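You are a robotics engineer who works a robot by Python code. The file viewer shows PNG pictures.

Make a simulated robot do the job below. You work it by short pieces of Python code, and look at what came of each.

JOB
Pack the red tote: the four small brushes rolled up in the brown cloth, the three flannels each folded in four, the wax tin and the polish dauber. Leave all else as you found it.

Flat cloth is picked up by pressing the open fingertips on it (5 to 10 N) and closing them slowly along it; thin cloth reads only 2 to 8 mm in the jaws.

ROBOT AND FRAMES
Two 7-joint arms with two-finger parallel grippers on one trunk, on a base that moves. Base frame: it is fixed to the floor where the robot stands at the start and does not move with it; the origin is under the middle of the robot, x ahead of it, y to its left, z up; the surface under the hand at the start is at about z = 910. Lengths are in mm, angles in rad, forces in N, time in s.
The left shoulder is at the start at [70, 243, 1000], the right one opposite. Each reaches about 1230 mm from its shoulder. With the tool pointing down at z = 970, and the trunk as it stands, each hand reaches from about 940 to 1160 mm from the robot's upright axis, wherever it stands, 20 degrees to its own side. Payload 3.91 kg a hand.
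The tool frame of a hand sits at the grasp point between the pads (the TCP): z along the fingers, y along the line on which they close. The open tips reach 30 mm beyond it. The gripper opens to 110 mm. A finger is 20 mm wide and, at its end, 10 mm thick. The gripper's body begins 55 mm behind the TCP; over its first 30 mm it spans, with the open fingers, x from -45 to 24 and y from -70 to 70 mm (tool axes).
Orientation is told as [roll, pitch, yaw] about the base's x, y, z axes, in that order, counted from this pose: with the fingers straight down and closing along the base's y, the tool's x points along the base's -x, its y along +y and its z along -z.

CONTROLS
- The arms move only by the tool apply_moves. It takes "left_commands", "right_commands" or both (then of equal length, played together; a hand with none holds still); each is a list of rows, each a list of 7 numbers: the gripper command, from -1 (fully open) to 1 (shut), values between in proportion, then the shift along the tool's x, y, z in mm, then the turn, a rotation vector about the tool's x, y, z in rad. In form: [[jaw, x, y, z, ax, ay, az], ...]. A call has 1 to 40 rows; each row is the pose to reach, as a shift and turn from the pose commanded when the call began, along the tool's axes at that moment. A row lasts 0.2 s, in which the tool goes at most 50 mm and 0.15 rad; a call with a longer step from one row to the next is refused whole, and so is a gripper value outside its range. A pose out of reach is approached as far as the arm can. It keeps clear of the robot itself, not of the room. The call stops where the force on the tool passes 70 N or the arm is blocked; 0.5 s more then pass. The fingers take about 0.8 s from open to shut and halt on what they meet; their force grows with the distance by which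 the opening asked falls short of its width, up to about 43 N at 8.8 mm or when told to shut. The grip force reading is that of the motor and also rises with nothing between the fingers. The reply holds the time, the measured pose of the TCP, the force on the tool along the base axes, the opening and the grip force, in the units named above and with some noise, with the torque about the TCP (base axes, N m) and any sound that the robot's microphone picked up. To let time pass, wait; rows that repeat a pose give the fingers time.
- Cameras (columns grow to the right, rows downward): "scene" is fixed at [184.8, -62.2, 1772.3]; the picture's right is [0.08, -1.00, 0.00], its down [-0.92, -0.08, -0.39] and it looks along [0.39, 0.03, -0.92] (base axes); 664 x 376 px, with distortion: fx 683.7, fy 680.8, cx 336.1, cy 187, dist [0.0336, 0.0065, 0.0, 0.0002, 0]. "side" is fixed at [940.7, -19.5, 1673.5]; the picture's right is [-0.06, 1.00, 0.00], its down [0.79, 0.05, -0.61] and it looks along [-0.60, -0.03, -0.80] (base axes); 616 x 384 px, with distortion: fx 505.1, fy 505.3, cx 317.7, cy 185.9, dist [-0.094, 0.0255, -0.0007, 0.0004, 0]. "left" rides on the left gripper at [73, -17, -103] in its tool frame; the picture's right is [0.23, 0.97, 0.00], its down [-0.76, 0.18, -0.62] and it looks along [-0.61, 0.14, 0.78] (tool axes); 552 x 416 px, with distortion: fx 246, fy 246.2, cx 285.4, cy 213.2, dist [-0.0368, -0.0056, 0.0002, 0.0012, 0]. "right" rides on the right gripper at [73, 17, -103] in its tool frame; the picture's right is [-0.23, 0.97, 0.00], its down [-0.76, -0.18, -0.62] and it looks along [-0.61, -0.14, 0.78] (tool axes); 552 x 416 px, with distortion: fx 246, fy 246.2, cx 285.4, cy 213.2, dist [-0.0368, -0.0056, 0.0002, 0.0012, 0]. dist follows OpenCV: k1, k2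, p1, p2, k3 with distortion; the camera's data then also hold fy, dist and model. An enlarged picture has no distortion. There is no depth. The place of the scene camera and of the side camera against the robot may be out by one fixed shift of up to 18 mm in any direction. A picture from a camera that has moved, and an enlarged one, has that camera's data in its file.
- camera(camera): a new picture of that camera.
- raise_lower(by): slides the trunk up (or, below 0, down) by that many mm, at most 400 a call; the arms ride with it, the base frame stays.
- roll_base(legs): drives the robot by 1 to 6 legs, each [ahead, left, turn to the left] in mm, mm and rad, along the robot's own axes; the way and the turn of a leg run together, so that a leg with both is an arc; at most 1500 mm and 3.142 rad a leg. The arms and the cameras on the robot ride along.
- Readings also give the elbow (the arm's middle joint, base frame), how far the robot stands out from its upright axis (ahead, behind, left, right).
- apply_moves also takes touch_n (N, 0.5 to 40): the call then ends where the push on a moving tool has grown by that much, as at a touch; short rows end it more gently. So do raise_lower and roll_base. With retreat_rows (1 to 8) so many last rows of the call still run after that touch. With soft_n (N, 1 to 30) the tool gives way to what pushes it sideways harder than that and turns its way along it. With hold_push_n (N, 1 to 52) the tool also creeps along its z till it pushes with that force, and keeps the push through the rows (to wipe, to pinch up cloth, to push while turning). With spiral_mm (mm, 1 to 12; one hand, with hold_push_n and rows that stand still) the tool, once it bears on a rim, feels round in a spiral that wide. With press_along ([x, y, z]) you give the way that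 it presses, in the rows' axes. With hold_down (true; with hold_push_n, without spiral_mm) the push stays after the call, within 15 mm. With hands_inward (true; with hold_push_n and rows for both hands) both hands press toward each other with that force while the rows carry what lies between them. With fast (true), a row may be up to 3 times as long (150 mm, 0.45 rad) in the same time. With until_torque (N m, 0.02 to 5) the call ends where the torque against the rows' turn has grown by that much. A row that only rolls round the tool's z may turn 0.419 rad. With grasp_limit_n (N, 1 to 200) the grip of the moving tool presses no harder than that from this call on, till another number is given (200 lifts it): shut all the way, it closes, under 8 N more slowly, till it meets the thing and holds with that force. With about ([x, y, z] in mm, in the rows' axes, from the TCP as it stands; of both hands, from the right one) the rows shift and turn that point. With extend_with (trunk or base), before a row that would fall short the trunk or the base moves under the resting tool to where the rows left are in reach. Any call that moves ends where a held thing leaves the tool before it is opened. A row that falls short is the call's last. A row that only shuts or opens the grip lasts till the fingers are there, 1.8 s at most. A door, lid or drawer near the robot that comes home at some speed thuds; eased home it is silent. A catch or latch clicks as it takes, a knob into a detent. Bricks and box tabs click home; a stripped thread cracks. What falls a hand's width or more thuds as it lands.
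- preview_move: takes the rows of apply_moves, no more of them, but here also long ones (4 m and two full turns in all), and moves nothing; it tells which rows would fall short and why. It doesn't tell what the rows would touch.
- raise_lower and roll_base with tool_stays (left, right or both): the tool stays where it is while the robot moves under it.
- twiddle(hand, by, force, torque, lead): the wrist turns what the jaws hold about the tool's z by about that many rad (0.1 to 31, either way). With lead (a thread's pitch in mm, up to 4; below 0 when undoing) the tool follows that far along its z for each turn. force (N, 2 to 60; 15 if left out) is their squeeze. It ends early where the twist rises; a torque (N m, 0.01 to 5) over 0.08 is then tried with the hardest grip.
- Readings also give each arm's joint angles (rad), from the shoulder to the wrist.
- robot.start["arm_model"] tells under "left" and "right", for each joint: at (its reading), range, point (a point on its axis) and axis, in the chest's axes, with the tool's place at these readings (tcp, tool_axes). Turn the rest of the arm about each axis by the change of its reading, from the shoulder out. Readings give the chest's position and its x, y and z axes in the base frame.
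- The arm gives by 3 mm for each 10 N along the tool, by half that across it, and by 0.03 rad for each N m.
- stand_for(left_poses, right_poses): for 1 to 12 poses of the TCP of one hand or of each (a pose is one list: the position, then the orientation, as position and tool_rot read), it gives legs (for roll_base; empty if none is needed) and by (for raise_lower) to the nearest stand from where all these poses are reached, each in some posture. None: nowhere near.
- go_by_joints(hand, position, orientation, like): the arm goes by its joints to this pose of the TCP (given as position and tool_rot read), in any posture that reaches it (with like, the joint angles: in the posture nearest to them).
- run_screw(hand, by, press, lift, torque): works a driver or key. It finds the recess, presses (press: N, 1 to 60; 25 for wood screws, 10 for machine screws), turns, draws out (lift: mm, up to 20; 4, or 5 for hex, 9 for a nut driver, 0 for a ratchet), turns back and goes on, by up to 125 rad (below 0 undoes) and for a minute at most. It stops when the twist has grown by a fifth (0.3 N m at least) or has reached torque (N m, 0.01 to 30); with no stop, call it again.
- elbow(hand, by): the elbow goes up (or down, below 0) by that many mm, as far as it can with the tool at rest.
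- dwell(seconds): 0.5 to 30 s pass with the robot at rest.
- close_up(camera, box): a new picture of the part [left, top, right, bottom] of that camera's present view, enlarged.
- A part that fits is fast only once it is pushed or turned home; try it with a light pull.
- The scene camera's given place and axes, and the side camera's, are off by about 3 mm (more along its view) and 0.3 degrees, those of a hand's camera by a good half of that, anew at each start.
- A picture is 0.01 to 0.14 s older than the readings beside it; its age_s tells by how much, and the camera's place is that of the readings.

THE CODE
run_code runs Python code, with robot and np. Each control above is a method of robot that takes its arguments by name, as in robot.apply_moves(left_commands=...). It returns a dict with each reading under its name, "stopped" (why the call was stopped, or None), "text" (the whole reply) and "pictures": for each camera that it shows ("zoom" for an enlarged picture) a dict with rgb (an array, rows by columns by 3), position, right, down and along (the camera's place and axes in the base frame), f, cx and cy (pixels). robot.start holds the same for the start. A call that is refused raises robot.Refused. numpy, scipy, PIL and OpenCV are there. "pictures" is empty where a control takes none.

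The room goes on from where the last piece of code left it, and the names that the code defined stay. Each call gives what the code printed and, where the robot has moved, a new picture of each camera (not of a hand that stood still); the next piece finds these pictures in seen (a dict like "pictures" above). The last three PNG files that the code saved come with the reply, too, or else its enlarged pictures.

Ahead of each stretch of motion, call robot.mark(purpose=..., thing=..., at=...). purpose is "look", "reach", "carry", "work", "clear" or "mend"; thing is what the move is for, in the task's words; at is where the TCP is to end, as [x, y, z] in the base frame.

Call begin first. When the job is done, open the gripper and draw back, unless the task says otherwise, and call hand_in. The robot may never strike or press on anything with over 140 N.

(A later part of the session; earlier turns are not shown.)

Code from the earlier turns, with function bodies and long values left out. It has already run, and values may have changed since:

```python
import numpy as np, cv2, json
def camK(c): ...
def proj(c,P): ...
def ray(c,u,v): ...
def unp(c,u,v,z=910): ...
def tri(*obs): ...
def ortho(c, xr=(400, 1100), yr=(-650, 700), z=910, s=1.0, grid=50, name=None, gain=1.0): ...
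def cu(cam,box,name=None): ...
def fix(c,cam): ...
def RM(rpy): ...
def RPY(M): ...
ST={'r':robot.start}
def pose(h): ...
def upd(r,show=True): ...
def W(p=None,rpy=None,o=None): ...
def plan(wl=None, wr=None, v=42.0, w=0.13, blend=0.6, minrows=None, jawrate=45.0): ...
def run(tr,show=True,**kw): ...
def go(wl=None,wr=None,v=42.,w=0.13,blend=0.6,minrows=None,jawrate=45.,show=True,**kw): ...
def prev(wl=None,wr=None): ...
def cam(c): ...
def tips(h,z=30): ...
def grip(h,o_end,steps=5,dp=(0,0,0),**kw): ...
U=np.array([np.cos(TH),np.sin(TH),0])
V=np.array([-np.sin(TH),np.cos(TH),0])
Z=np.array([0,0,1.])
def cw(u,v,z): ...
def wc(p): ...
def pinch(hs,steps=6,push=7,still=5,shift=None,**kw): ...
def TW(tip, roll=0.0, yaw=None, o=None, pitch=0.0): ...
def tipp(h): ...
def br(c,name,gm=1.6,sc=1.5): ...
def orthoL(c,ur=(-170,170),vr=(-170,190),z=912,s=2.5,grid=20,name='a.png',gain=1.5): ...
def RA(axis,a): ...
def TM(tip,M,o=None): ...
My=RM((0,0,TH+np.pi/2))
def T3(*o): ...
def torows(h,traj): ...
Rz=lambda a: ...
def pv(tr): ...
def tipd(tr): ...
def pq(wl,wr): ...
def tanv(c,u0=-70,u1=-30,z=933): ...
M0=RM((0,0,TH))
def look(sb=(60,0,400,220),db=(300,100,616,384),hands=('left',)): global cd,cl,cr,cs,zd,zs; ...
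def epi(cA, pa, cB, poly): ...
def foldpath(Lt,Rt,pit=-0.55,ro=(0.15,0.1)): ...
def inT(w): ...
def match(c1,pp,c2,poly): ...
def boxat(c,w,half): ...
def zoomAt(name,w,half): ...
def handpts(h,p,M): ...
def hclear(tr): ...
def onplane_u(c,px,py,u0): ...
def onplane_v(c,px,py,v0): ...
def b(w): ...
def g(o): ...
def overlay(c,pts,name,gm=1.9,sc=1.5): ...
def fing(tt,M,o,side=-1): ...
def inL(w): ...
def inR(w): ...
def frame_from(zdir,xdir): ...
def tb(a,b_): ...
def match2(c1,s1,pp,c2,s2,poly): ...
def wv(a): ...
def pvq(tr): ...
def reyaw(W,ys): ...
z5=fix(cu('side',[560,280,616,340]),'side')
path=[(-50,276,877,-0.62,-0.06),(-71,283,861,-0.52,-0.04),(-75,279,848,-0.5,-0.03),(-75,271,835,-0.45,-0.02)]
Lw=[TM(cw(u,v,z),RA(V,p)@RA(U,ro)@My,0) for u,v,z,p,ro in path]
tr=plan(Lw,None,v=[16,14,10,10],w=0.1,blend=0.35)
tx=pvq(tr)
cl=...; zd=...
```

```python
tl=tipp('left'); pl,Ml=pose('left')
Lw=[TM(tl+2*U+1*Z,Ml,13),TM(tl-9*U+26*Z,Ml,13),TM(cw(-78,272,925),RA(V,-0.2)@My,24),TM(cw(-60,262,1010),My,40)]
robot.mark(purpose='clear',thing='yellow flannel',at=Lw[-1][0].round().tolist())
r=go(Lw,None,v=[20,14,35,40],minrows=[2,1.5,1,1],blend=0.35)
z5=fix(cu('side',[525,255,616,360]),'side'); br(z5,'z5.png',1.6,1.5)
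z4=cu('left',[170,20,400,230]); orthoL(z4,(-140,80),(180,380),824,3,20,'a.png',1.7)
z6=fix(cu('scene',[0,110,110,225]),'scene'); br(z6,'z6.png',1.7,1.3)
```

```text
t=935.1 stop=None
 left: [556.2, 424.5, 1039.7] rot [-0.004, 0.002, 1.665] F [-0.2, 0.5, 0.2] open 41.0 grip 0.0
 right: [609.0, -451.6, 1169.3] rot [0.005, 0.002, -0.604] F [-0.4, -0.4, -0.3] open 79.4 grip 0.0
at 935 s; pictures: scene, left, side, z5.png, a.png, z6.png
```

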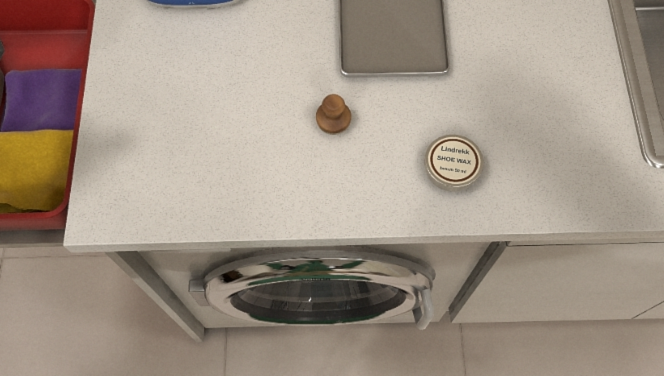

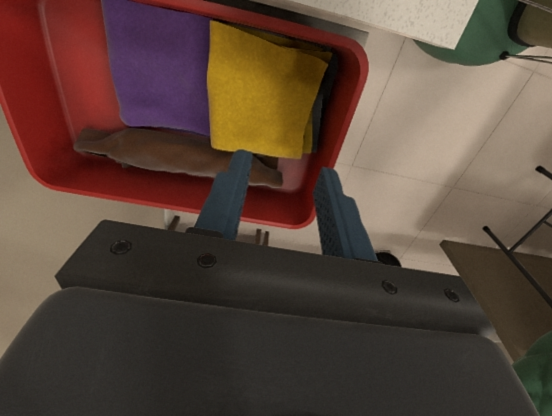

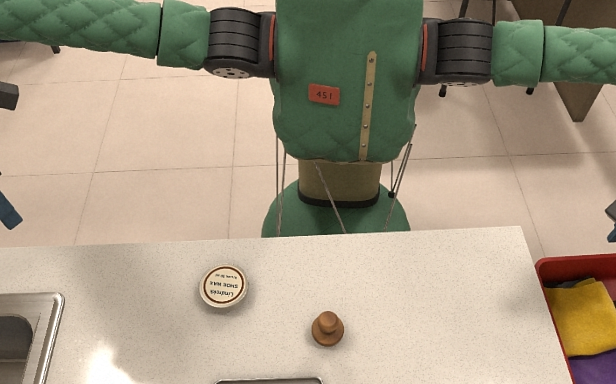

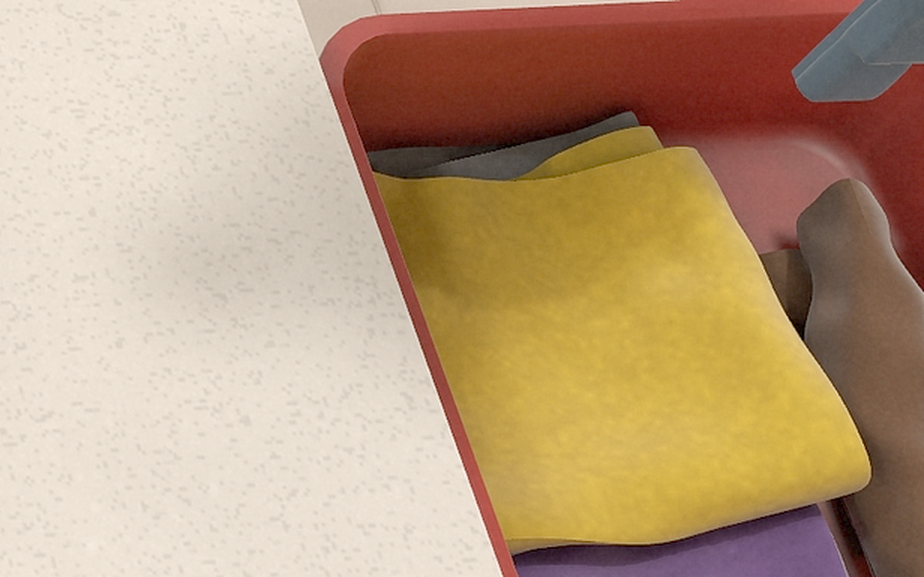

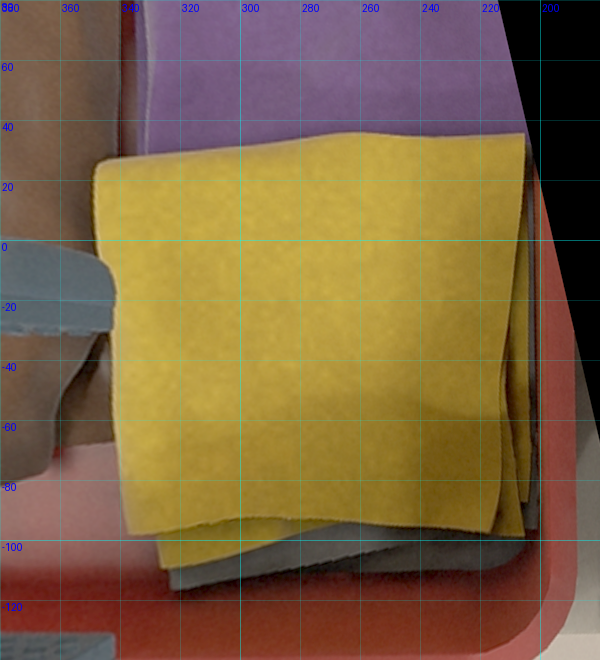

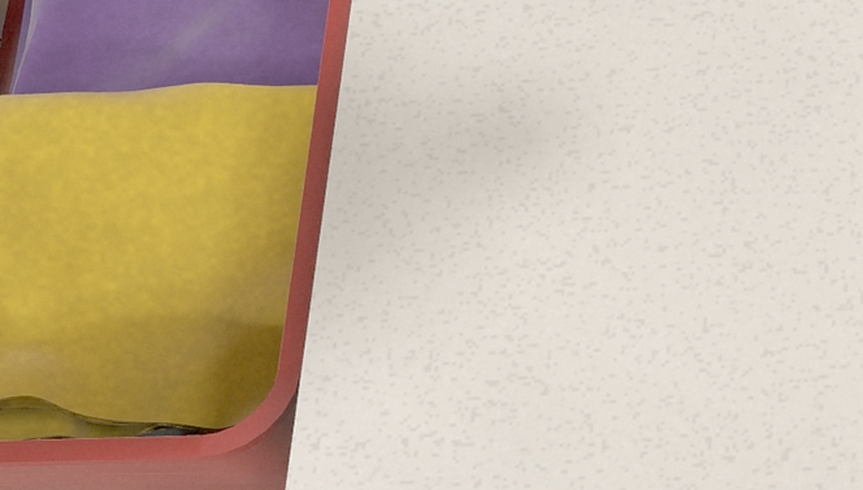

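```python
zt=fix(cu('scene',[300,80,500,200]),'scene'); zu=fix(cu('side',[180,250,370,360]),'side'); br(zt,'zt.png',1.4,1.5); br(zu,'zu.png',1.4,1.5)
z4=cu('left',[0,0,260,230]); orthoL(z4,(120,270),(180,430),808,3,20,'a.png',1.8)
```

```text
at 935 s; pictures: zt.png, zu.png, a.png
```

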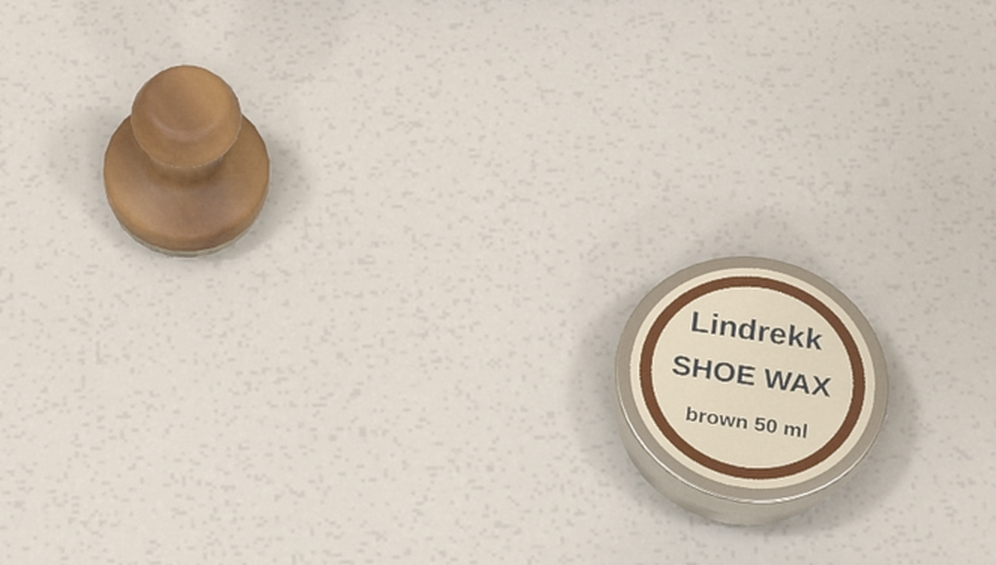

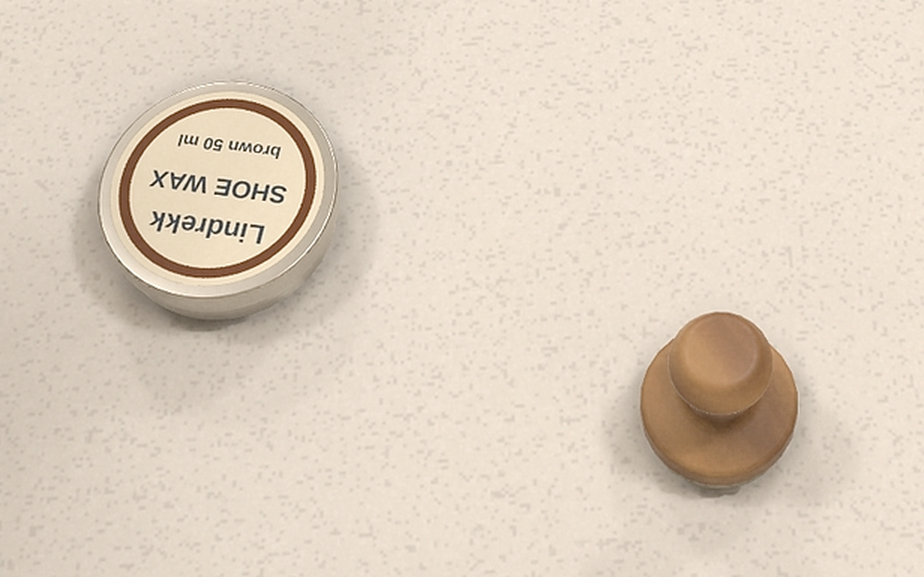

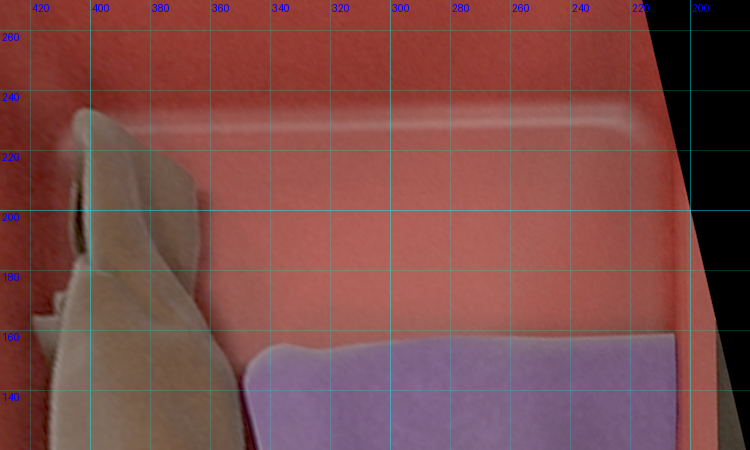

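```python
print(T3((zt,752/1.5,378/1.5),(zu,218/1.5,188/1.5)))
print(T3((zt,186/1.5,105/1.5),(zu,720/1.5,352/1.5)))
print(pose('left'), tipp('left'))
```

```text
(array([ -75.9, -350.2,  930.6]), array([1.8, 1.8]))
(array([   0. , -186.2,  959.8]), array([1.1, 1.1]))
(array([ 556.2,  424.5, 1039.7]), array([[ 0.09406421, -0.9955574 ,  0.00417038],
       [-0.99556412, -0.09407161, -0.00161486],
       [ 0.002     , -0.00399998, -0.99999   ]])) [ 556.32511143  424.45155425 1009.7003    ]
at 935 s; pictures: none, as the robot has not moved
```

```python
cs=cam('scene'); cd=cam('side'); cl=cam('left')
br(cs,'a.png',1.3,1.8); br(cd,'b.png',1.3,1.8); br(cl,'c.png',1.3,1.6)
print(cw(-75.9,-350.2,930.6), cw(0,-186.2,959.8))
print(np.round(M0,3)); print(np.round(My,3))
```

```text
[ 598.6612217  -186.82056974  930.6       ] [658.6624048  -16.36040423 959.8       ]
[[-0.995 -0.095  0.   ]
 [-0.095  0.995  0.   ]
 [ 0.     0.    -1.   ]]
[[ 0.095 -0.995  0.   ]
 [-0.995 -0.095  0.   ]
 [ 0.     0.    -1.   ]]
at 935 s; pictures: a.png, b.png, c.png
```

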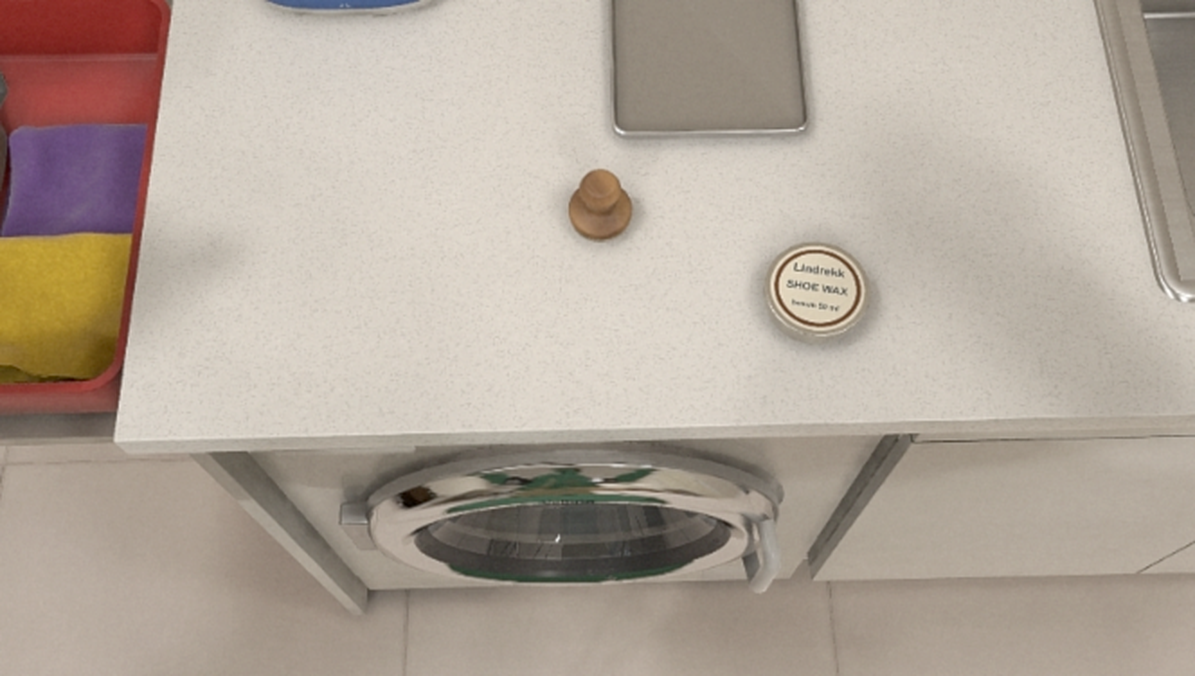

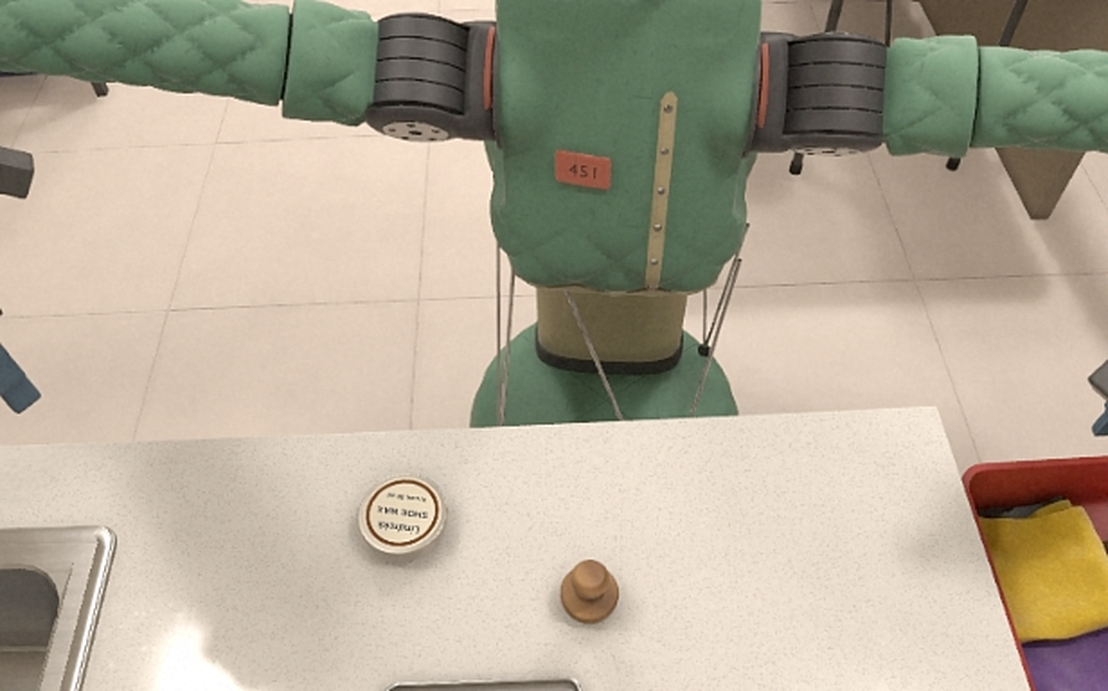

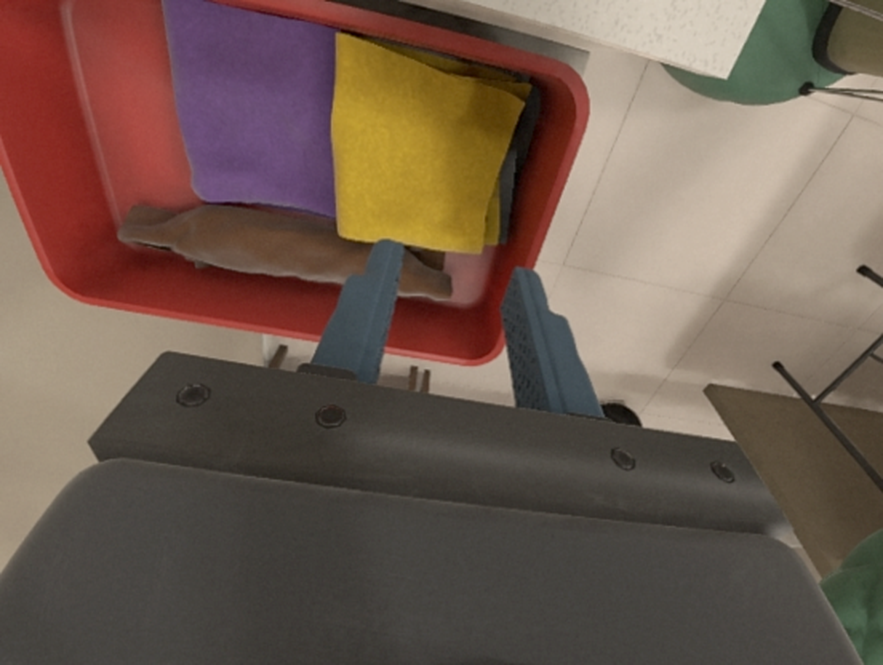

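```python
orthoL(cl,(-150,290),(170,450),808,2.2,20,'a.png',1.3)
orthoL(cs,(-150,290),(170,450),808,2.2,20,'b.png',1.3)
orthoL(cl,(-150,290),(170,450),878,2.2,20,'c.png',1.3)
```

```text
at 935 s; pictures: a.png, b.png, c.png
```

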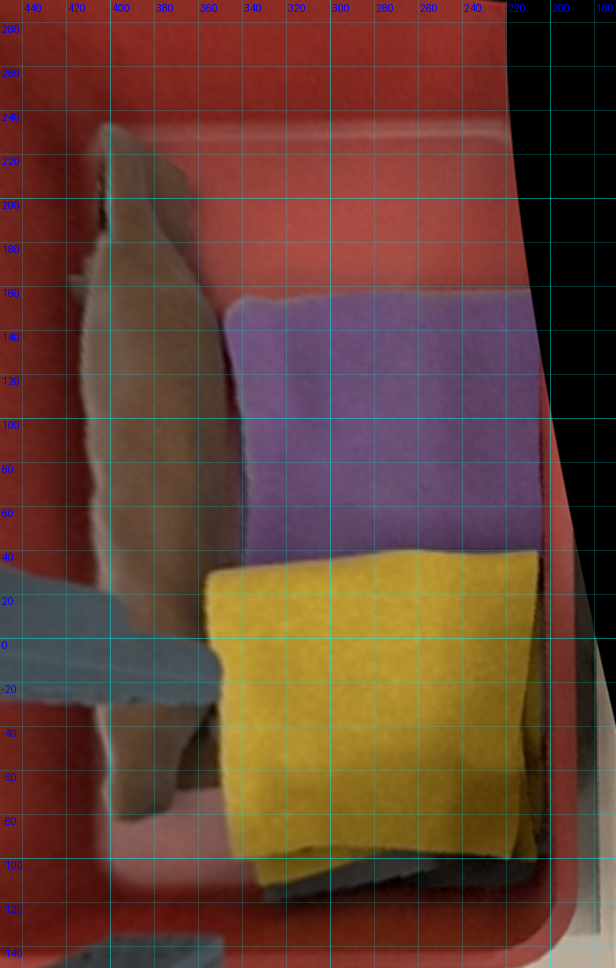

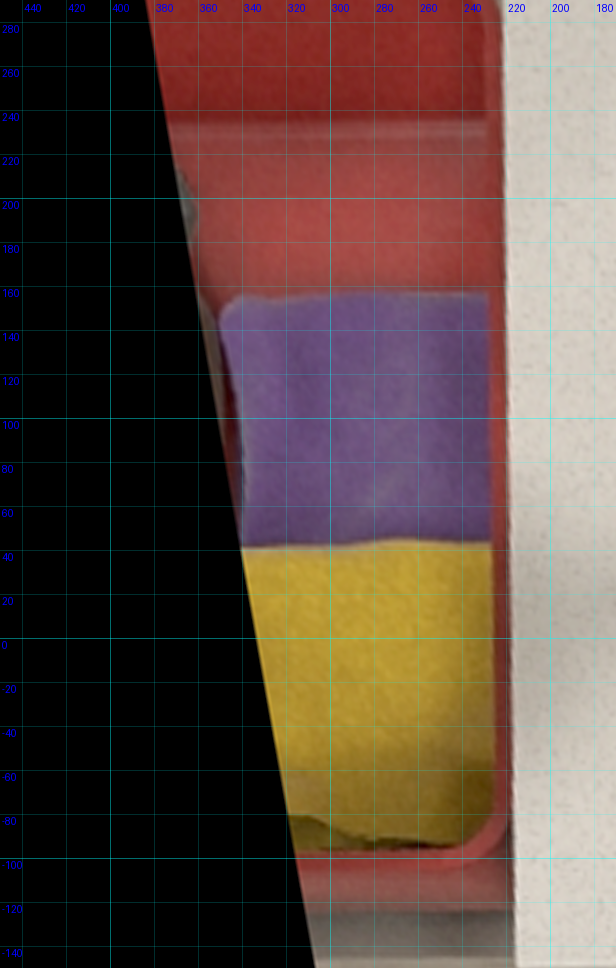

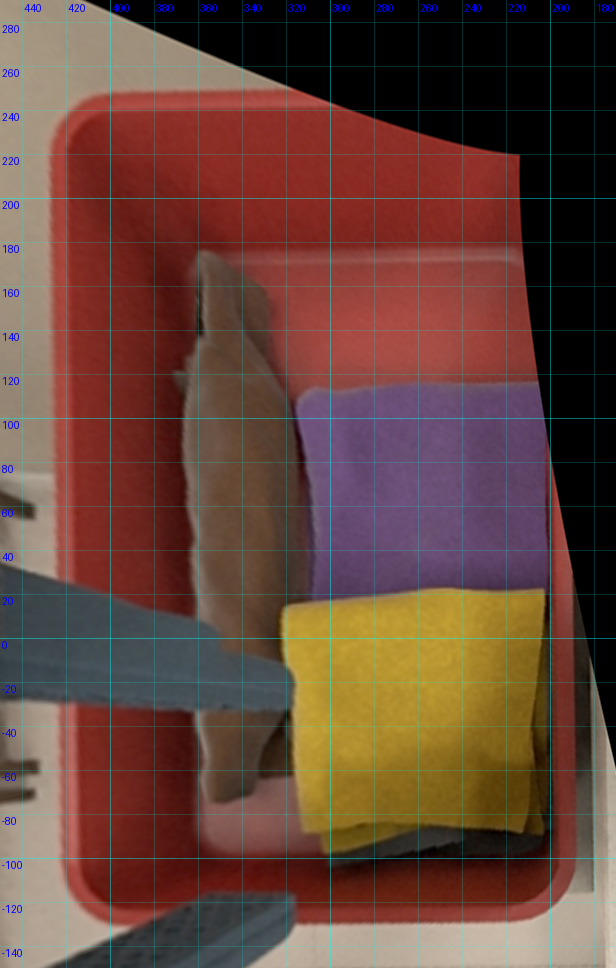

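```python
tin=np.array([-75.9,-350.2])
Mmid=Rz(np.pi/4)@M0 if callable(Rz) else None
print(np.round(Mmid,2))
Lw=[TM(cw(-76,-300,1005),M0,96),TM(cw(tin[0],tin[1],965),M0,96)]
tr=plan(Lw,None,v=[46,25]); print(len(tr['left'])); print(pvq(tr))
Lw2=Lw+[TM(cw(tin[0],tin[1],914),M0,96),TM(cw(tin[0],tin[1],995),M0,76),TM(cw(60,200,995),M0,76),TM(cw(192,268,930),M0,76),TM(cw(192,268,809),M0,76)]
print(pvq(plan(Lw2,None)))
print(ST['r']['left_elbow'],ST['r'].get('left_joints'), [k_ for k_ in ST['r'].keys()])
```

```text
[[-0.64 -0.77  0.  ]
 [-0.77  0.64  0.  ]
 [ 0.    0.   -1.  ]]
18
every row is in reach
every row is in reach
[194.0, 758.0, 1113.0] None ['stopped', 'text', 'time_s', 'left_position', 'left_tool_rot', 'left_contact_force', 'left_ft_torque', 'left_opening', 'left_finger_force', 'left_joint angles', 'left_elbow', 'right_position', 'right_tool_rot', 'right_contact_force', 'right_ft_torque', 'right_opening', 'right_finger_force', 'right_joint angles', 'right_elbow', 'trunk travel left (down, up)', 'robot x, y, heading', 'stands out', 'chest position', 'chest axes', 'pictures', 'arm_model', "left joints allow a turn about the tool's z of", 'stopped in row 8 (left hand)', 'stopped in row 4 (left hand)', "right joints allow a turn about the tool's z of", 'left_mean force', 'right_mean force', 'stopped in row 14 (right hand)', 'stopped in row 14 (left hand)', 'left hand out of reach, approached as far as the arm can', 'stopped in row 4 (right hand)', 'stopped in row 5 (right hand)', 'the right forearm leant on something, up to 42 N', 'stops so far']
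at 935 s; pictures: scene, side
```

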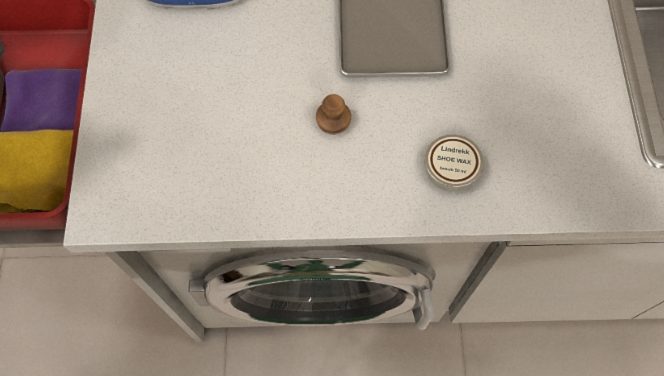

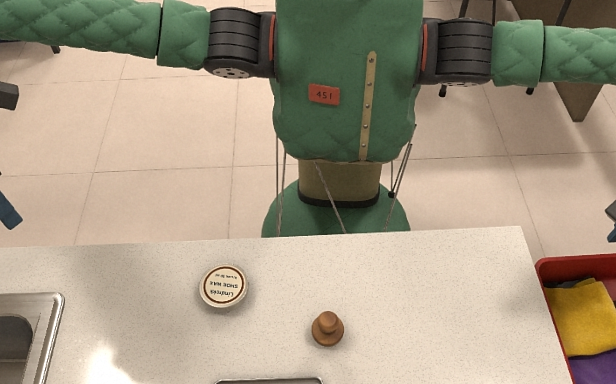

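```python
robot.mark(purpose='reach',thing='wax tin',at=[float(x) for x in cw(tin[0],tin[1],944)])
r=run(tr)
print(r['left_elbow'])
cl=cam('left'); orthoL(cl,(-150,0),(-430,-270),930,4,10,'a.png',1.2)
```

```text
t=939.2 stop=None
 left: [597.9, -187.8, 993.1] rot [0.005, 0.002, 0.094] F [0.0, 0.6, 0.3] open 95.0 grip 0.0
 right: [609.2, -452.4, 1169.2] rot [0.005, 0.002, -0.604] F [-0.7, -0.2, -0.6] open 79.4 grip 0.0
[550.0, 312.0, 1242.0]
at 939 s; pictures: scene, left, side, a.png
```

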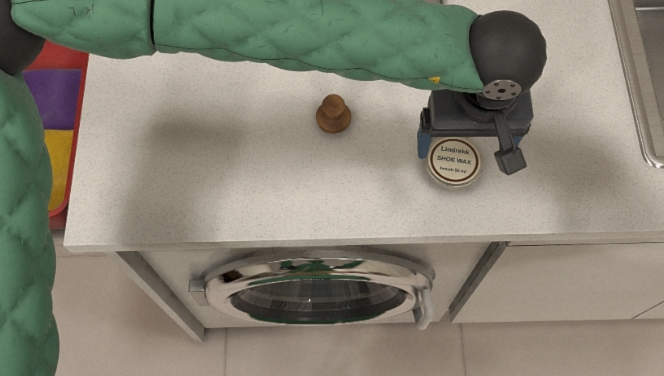

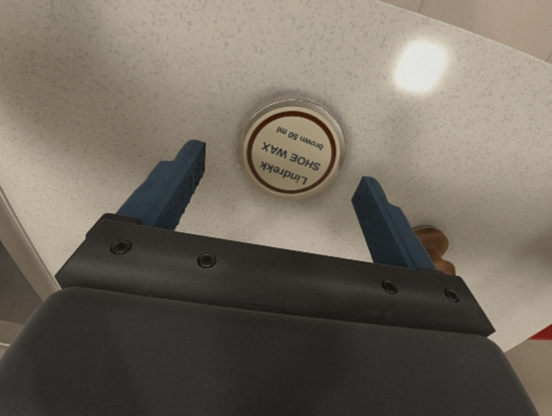

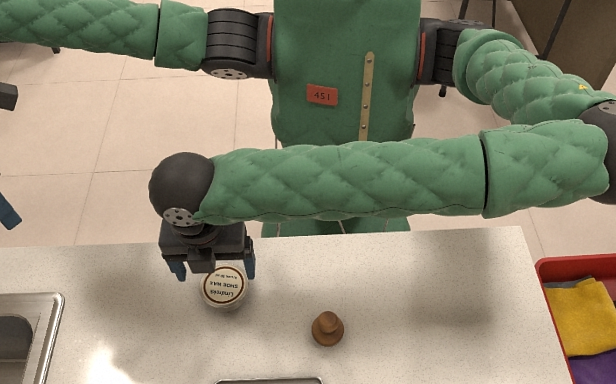

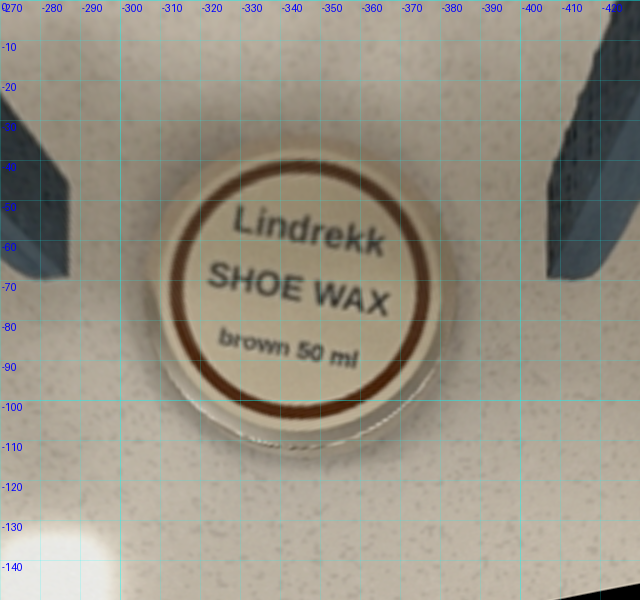

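```python
tin=np.array([-73.5,-346.0])
robot.mark(purpose='reach',thing='wax tin',at=[float(x) for x in cw(tin[0],tin[1],944)])
r=go([TM(cw(tin[0],tin[1],940),M0,96),TM(cw(tin[0],tin[1],914),M0,96)],None,v=[22,14])
if not r['stopped']:
    r=go([(None,None,0)],None,minrows=4,grasp_limit_n=20)
print(wc(tipp('left')), r['left_elbow'])
```

```text
t=941.0 stop=None
 left: [601.1, -182.4, 943.8] rot [-0.003, 0.002, 0.094] F [0.0, 0.4, 0.2] open 95.0 grip 0.1
 right: [609.5, -452.6, 1169.0] rot [0.005, 0.002, -0.604] F [-0.3, -0.5, -0.5] open 79.4 grip 0.1
t=943.9 stop=None
 left: [600.8, -182.1, 944.0] rot [0.0, 0.0, 0.094] F [0.0, -0.4, 1.7] open 78.2 grip 20.5
 right: [609.3, -452.9, 1168.9] rot [0.005, 0.002, -0.604] F [-0.2, -0.3, -0.5] open 79.4 grip 0.0
[ -73.3 -345.7  914. ] [560.0, 315.9, 1221.0]
at 944 s; pictures: scene, left, side
```

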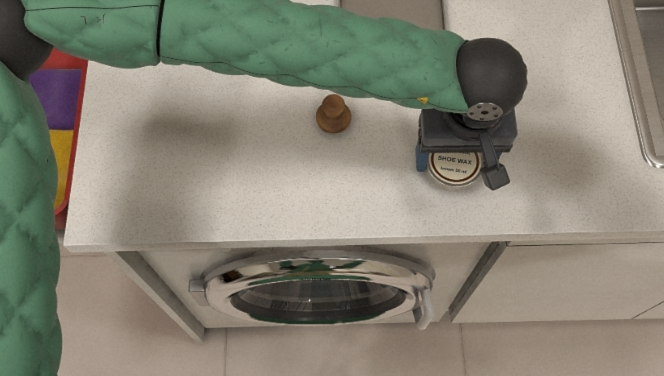

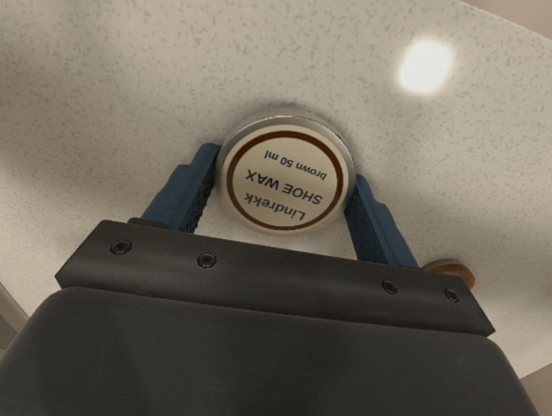

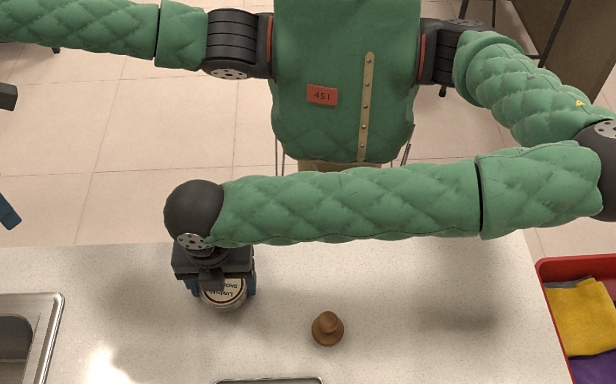

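```python
cl=cam('left'); orthoL(cl,(-140,-10),(-410,-280),930,4,10,'a.png',1.2)
Lw=[TM(cw(-73,-340,975),M0),TM(cw(-66,-280,998),M0),TM(cw(80,200,990),M0),TM(cw(186,268,945),M0),TM(cw(188,268,900),M0)]
tr=plan(Lw,None,v=[28,40,45,38,25]); t_=pvq(tr); print(t_)
if 'short' not in t_:
    robot.mark(purpose='carry',thing='wax tin',at=[float(x) for x in cw(191,268,839)])
    r=run(tr); print(r['left_elbow'])
    cl=cam('left'); orthoL(cl,(100,290),(170,420),808,3,10,'b.png',1.4)
```

```text
every row is in reach
t=949.5 stop=None
 left: [802.3, 454.1, 929.1] rot [-0.002, 0.0, 0.096] F [0.0, 0.2, -0.2] open 78.2 grip 20.0
 right: [609.4, -451.7, 1169.4] rot [0.005, 0.002, -0.604] F [-0.2, -0.6, -0.4] open 79.4 grip 0.1
[354.0, 693.0, 1102.0]
at 950 s; pictures: scene, left, side, a.png, b.png
```

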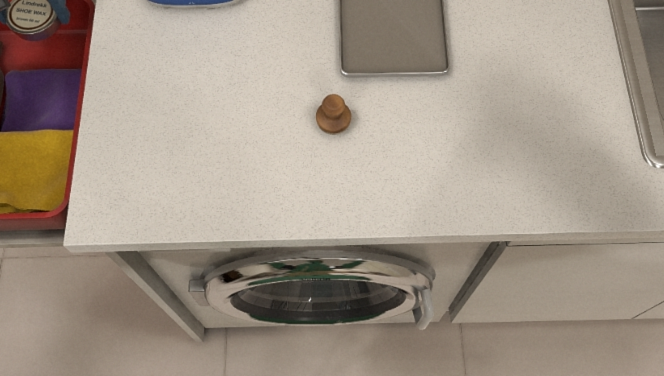

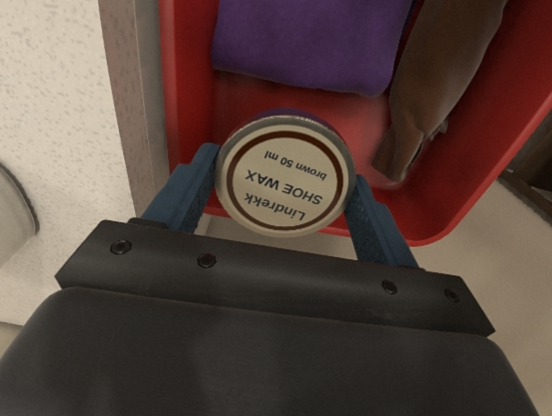

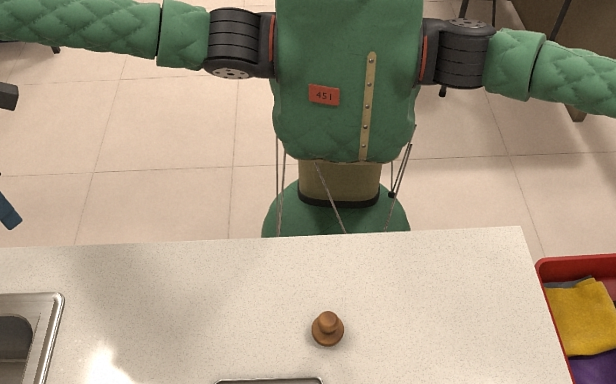

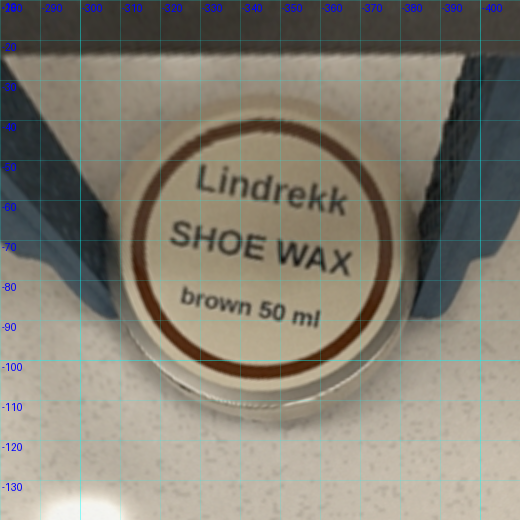

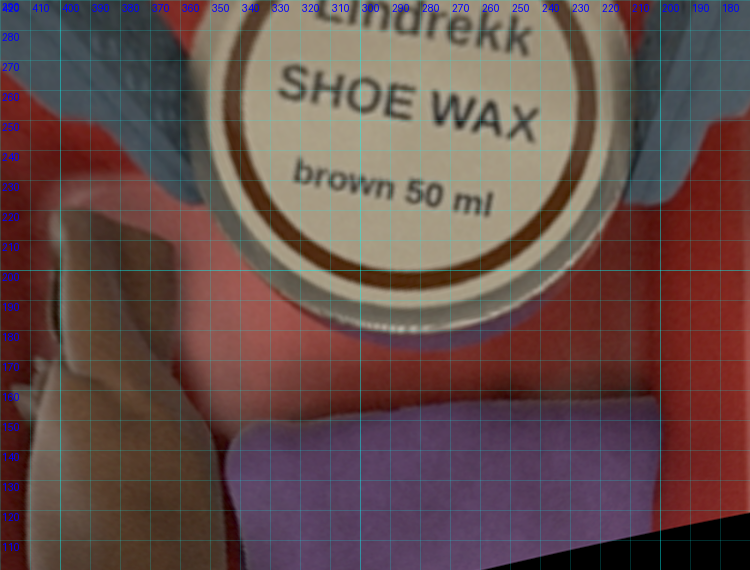

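```python
r=go([TM(cw(191,266,836),M0)],None,v=22)
if not r['stopped']:
    r=go([TM(cw(192,266,805),M0)],None,v=4,blend=0,touch_n=4)
print(wc(tipp('left')), r['left_ft_torque'], r['left_elbow'])
cl=cam('left'); orthoL(cl,(120,270),(180,400),826,3.5,10,'a.png',1.6)
br(cu('scene',(0,0,130,110)),'b.png',1.5,1.4)
```

```text
t=951.1 stop=None
 left: [805.3, 451.9, 866.3] rot [-0.002, 0.0, 0.094] F [-0.3, 0.2, -0.4] open 78.2 grip 20.1
 right: [609.3, -451.7, 1169.4] rot [0.005, 0.002, -0.604] F [-0.4, -0.1, -0.3] open 79.4 grip 0.1
t=953.5 stop=stopped in row 8 (left hand): the force on the tool changed by as much as was asked; the commanded pose now lies on the row's line, as far along as the tool got
 left: [806.8, 452.3, 838.0] rot [-0.002, 0.0, 0.094] F [-0.5, 0.4, -0.3] open 78.2 grip 19.9
 right: [609.6, -451.7, 1169.2] rot [0.005, 0.002, -0.604] F [-0.2, -0.3, -0.4] open 79.4 grip 0.1
[191.9 266.2 808. ] [-0.06, -0.06, 0.0] [361.1, 694.0, 1075.0]
at 953 s; pictures: scene, left, side, a.png, b.png
```

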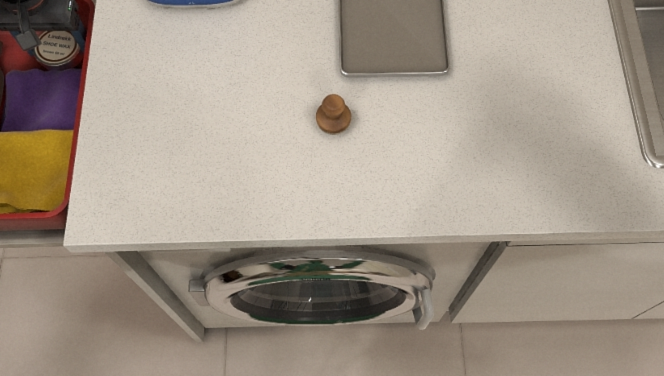

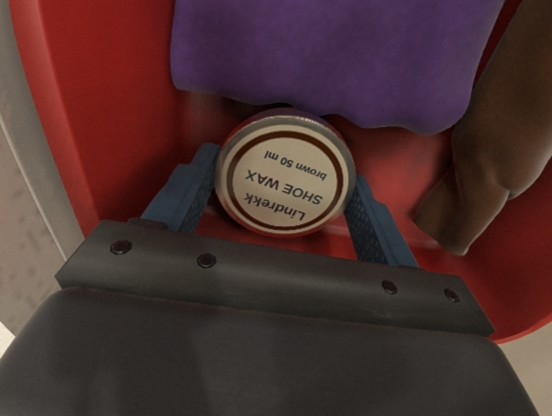

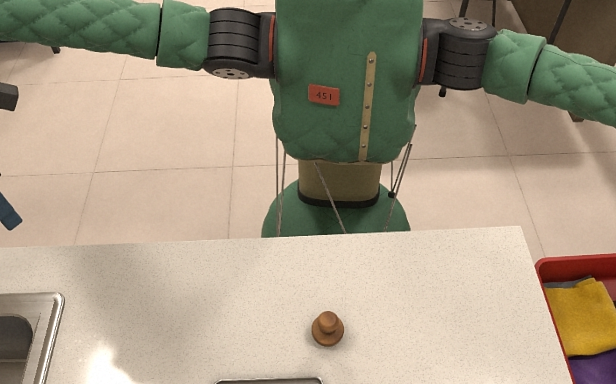

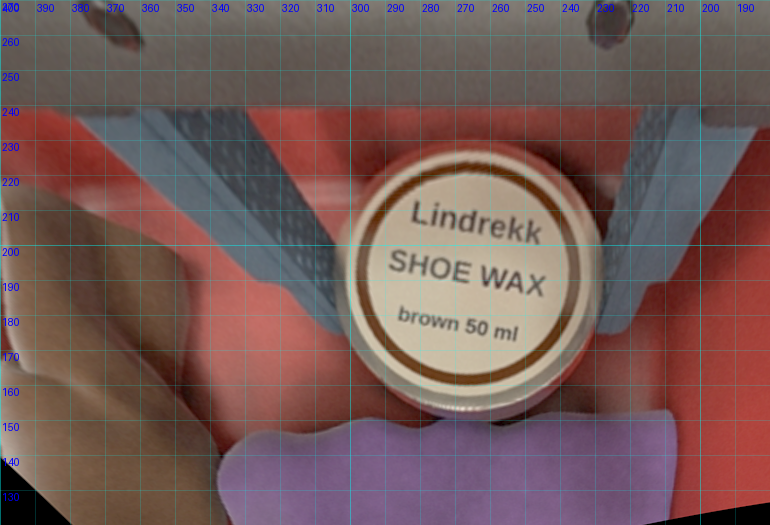

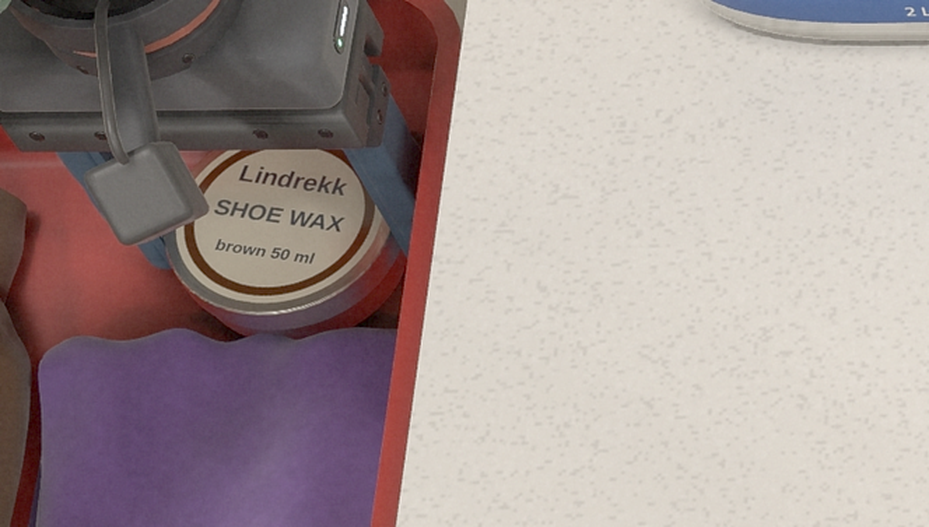

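```python
robot.mark(purpose='clear',thing='wax tin',at=[float(x) for x in cw(188,266,960)])
r=go([(None,None,89)],None,minrows=3)
dau=np.array([1.5,-183.0])
Lw=[TM(cw(191,266,850),M0,89),TM(cw(180,262,945),M0,89),TM(cw(85,190,995),M0,75),TM(cw(5,-140,1000),M0,60),TM(cw(dau[0],dau[1],978),M0,60)]
tr=plan(Lw,None,v=[22,36,42,45,26]); t_=pvq(tr); print(t_)
if 'short' not in t_ and not r['stopped'] and r['left_opening']>85:
    robot.mark(purpose='reach',thing='polish dauber',at=[float(x) for x in cw(dau[0],dau[1],965)])
    r=run(tr); print(r['left_elbow'])
    cl=cam('left'); orthoL(cl,(-50,60),(-240,-130),945,5,10,'a.png',1.3)
    zl=zoomAt('left',cw(dau[0],dau[1],935),45); br(zl,'b.png',1.3,1.3)
    br(cu('scene',(0,0,130,110)),'c.png',1.5,1.4)
```

```text
t=954.9 stop=None
 left: [806.7, 452.1, 837.7] rot [-0.002, 0.002, 0.094] F [-0.4, 0.3, 0.2] open 89.3 grip 0.0
 right: [609.4, -451.8, 1169.3] rot [0.005, 0.002, -0.604] F [-0.1, -0.2, -0.5] open 79.4 grip 0.1
every row is in reach
t=959.4 stop=None
 left: [660.6, -14.1, 1005.8] rot [0.002, -0.003, 0.098] F [-0.6, 0.4, 0.6] open 60.2 grip 0.1
 right: [609.2, -452.6, 1169.1] rot [0.005, 0.002, -0.604] F [-0.2, -0.6, -0.4] open 79.4 grip 0.0
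[510.0, 469.0, 1221.0]
at 959 s; pictures: scene, left, side, a.png, b.png, c.png
```

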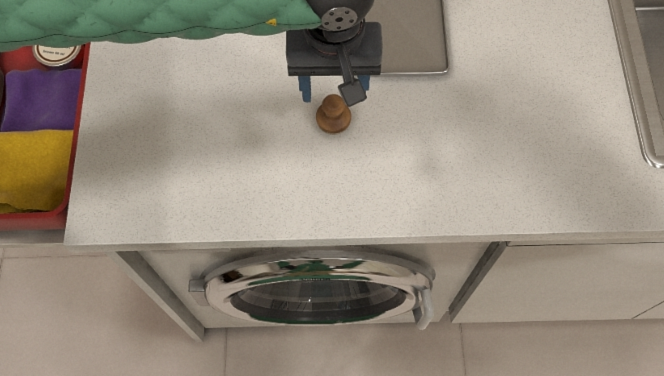

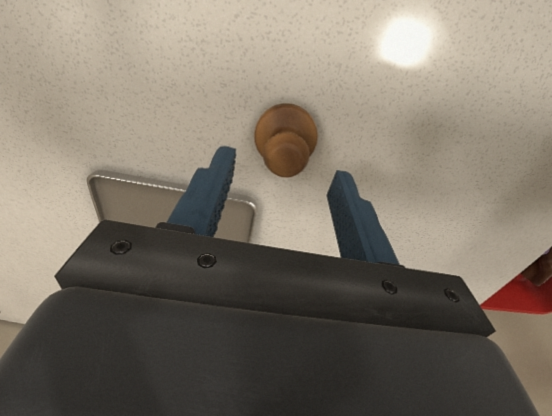

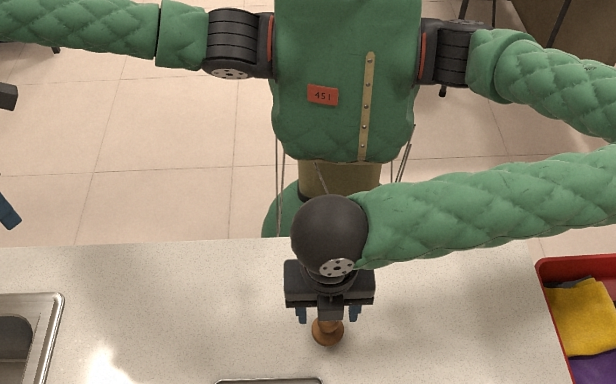

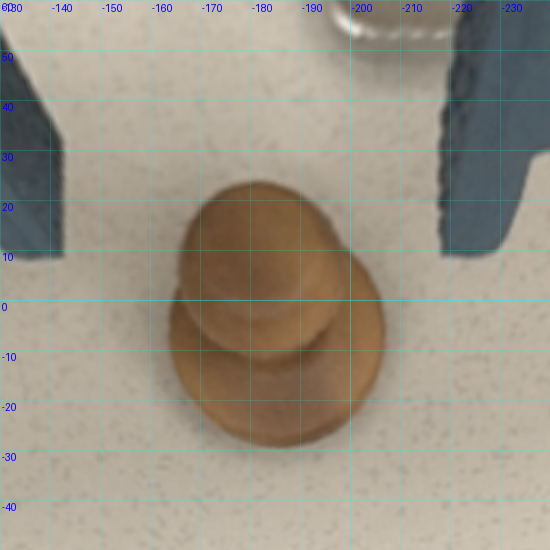

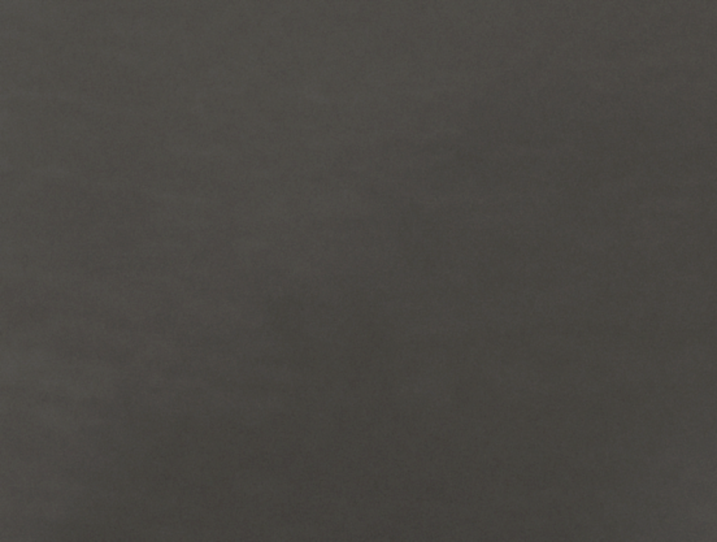

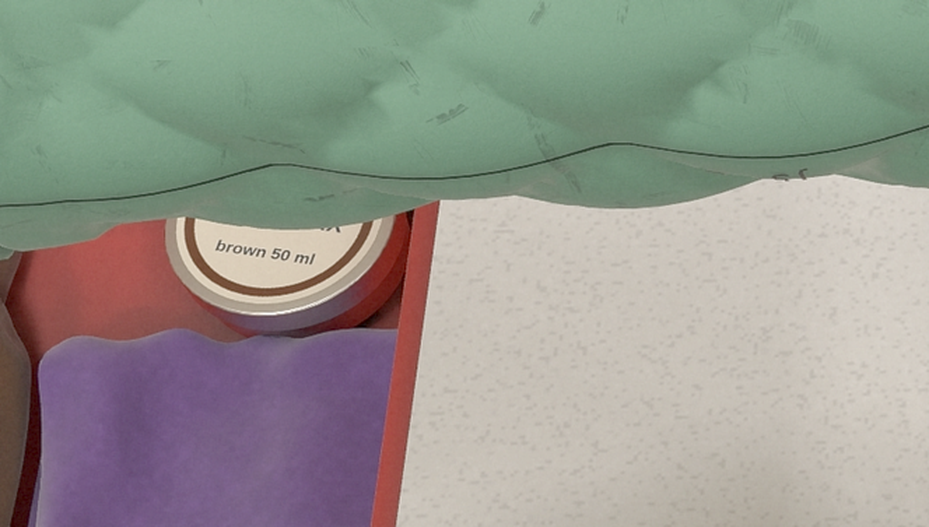

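```python
dau=np.array([2.3,-182.8])
r=go([TM(cw(dau[0],dau[1],936),M0,52)],None,v=16)
if not r['stopped']:
    r=go([(None,None,0)],None,minrows=4,grasp_limit_n=18)
print(wc(tipp('left')), r['left_elbow'])
br(cu('left',(190,80,390,260)),'a.png',1.4,1.2)
```

```text
t=961.1 stop=None
 left: [660.9, -13.6, 966.3] rot [0.005, -0.002, 0.098] F [-0.3, 0.2, 0.6] open 51.2 grip 0.0
 right: [609.4, -452.8, 1169.0] rot [0.005, 0.002, -0.604] F [0.1, -0.5, -0.3] open 79.4 grip 0.0
t=963.7 stop=None
 left: [660.6, -13.4, 966.0] rot [0.002, -0.003, 0.098] F [0.1, 0.5, 0.4] open 30.4 grip 14.7
 right: [609.4, -452.8, 1169.0] rot [0.005, 0.002, -0.604] F [-0.2, -0.3, -0.3] open 79.4 grip 0.0
[   2.3 -183.4  936. ] [518.0, 470.0, 1204.0]
at 964 s; pictures: scene, left, side, a.png
```

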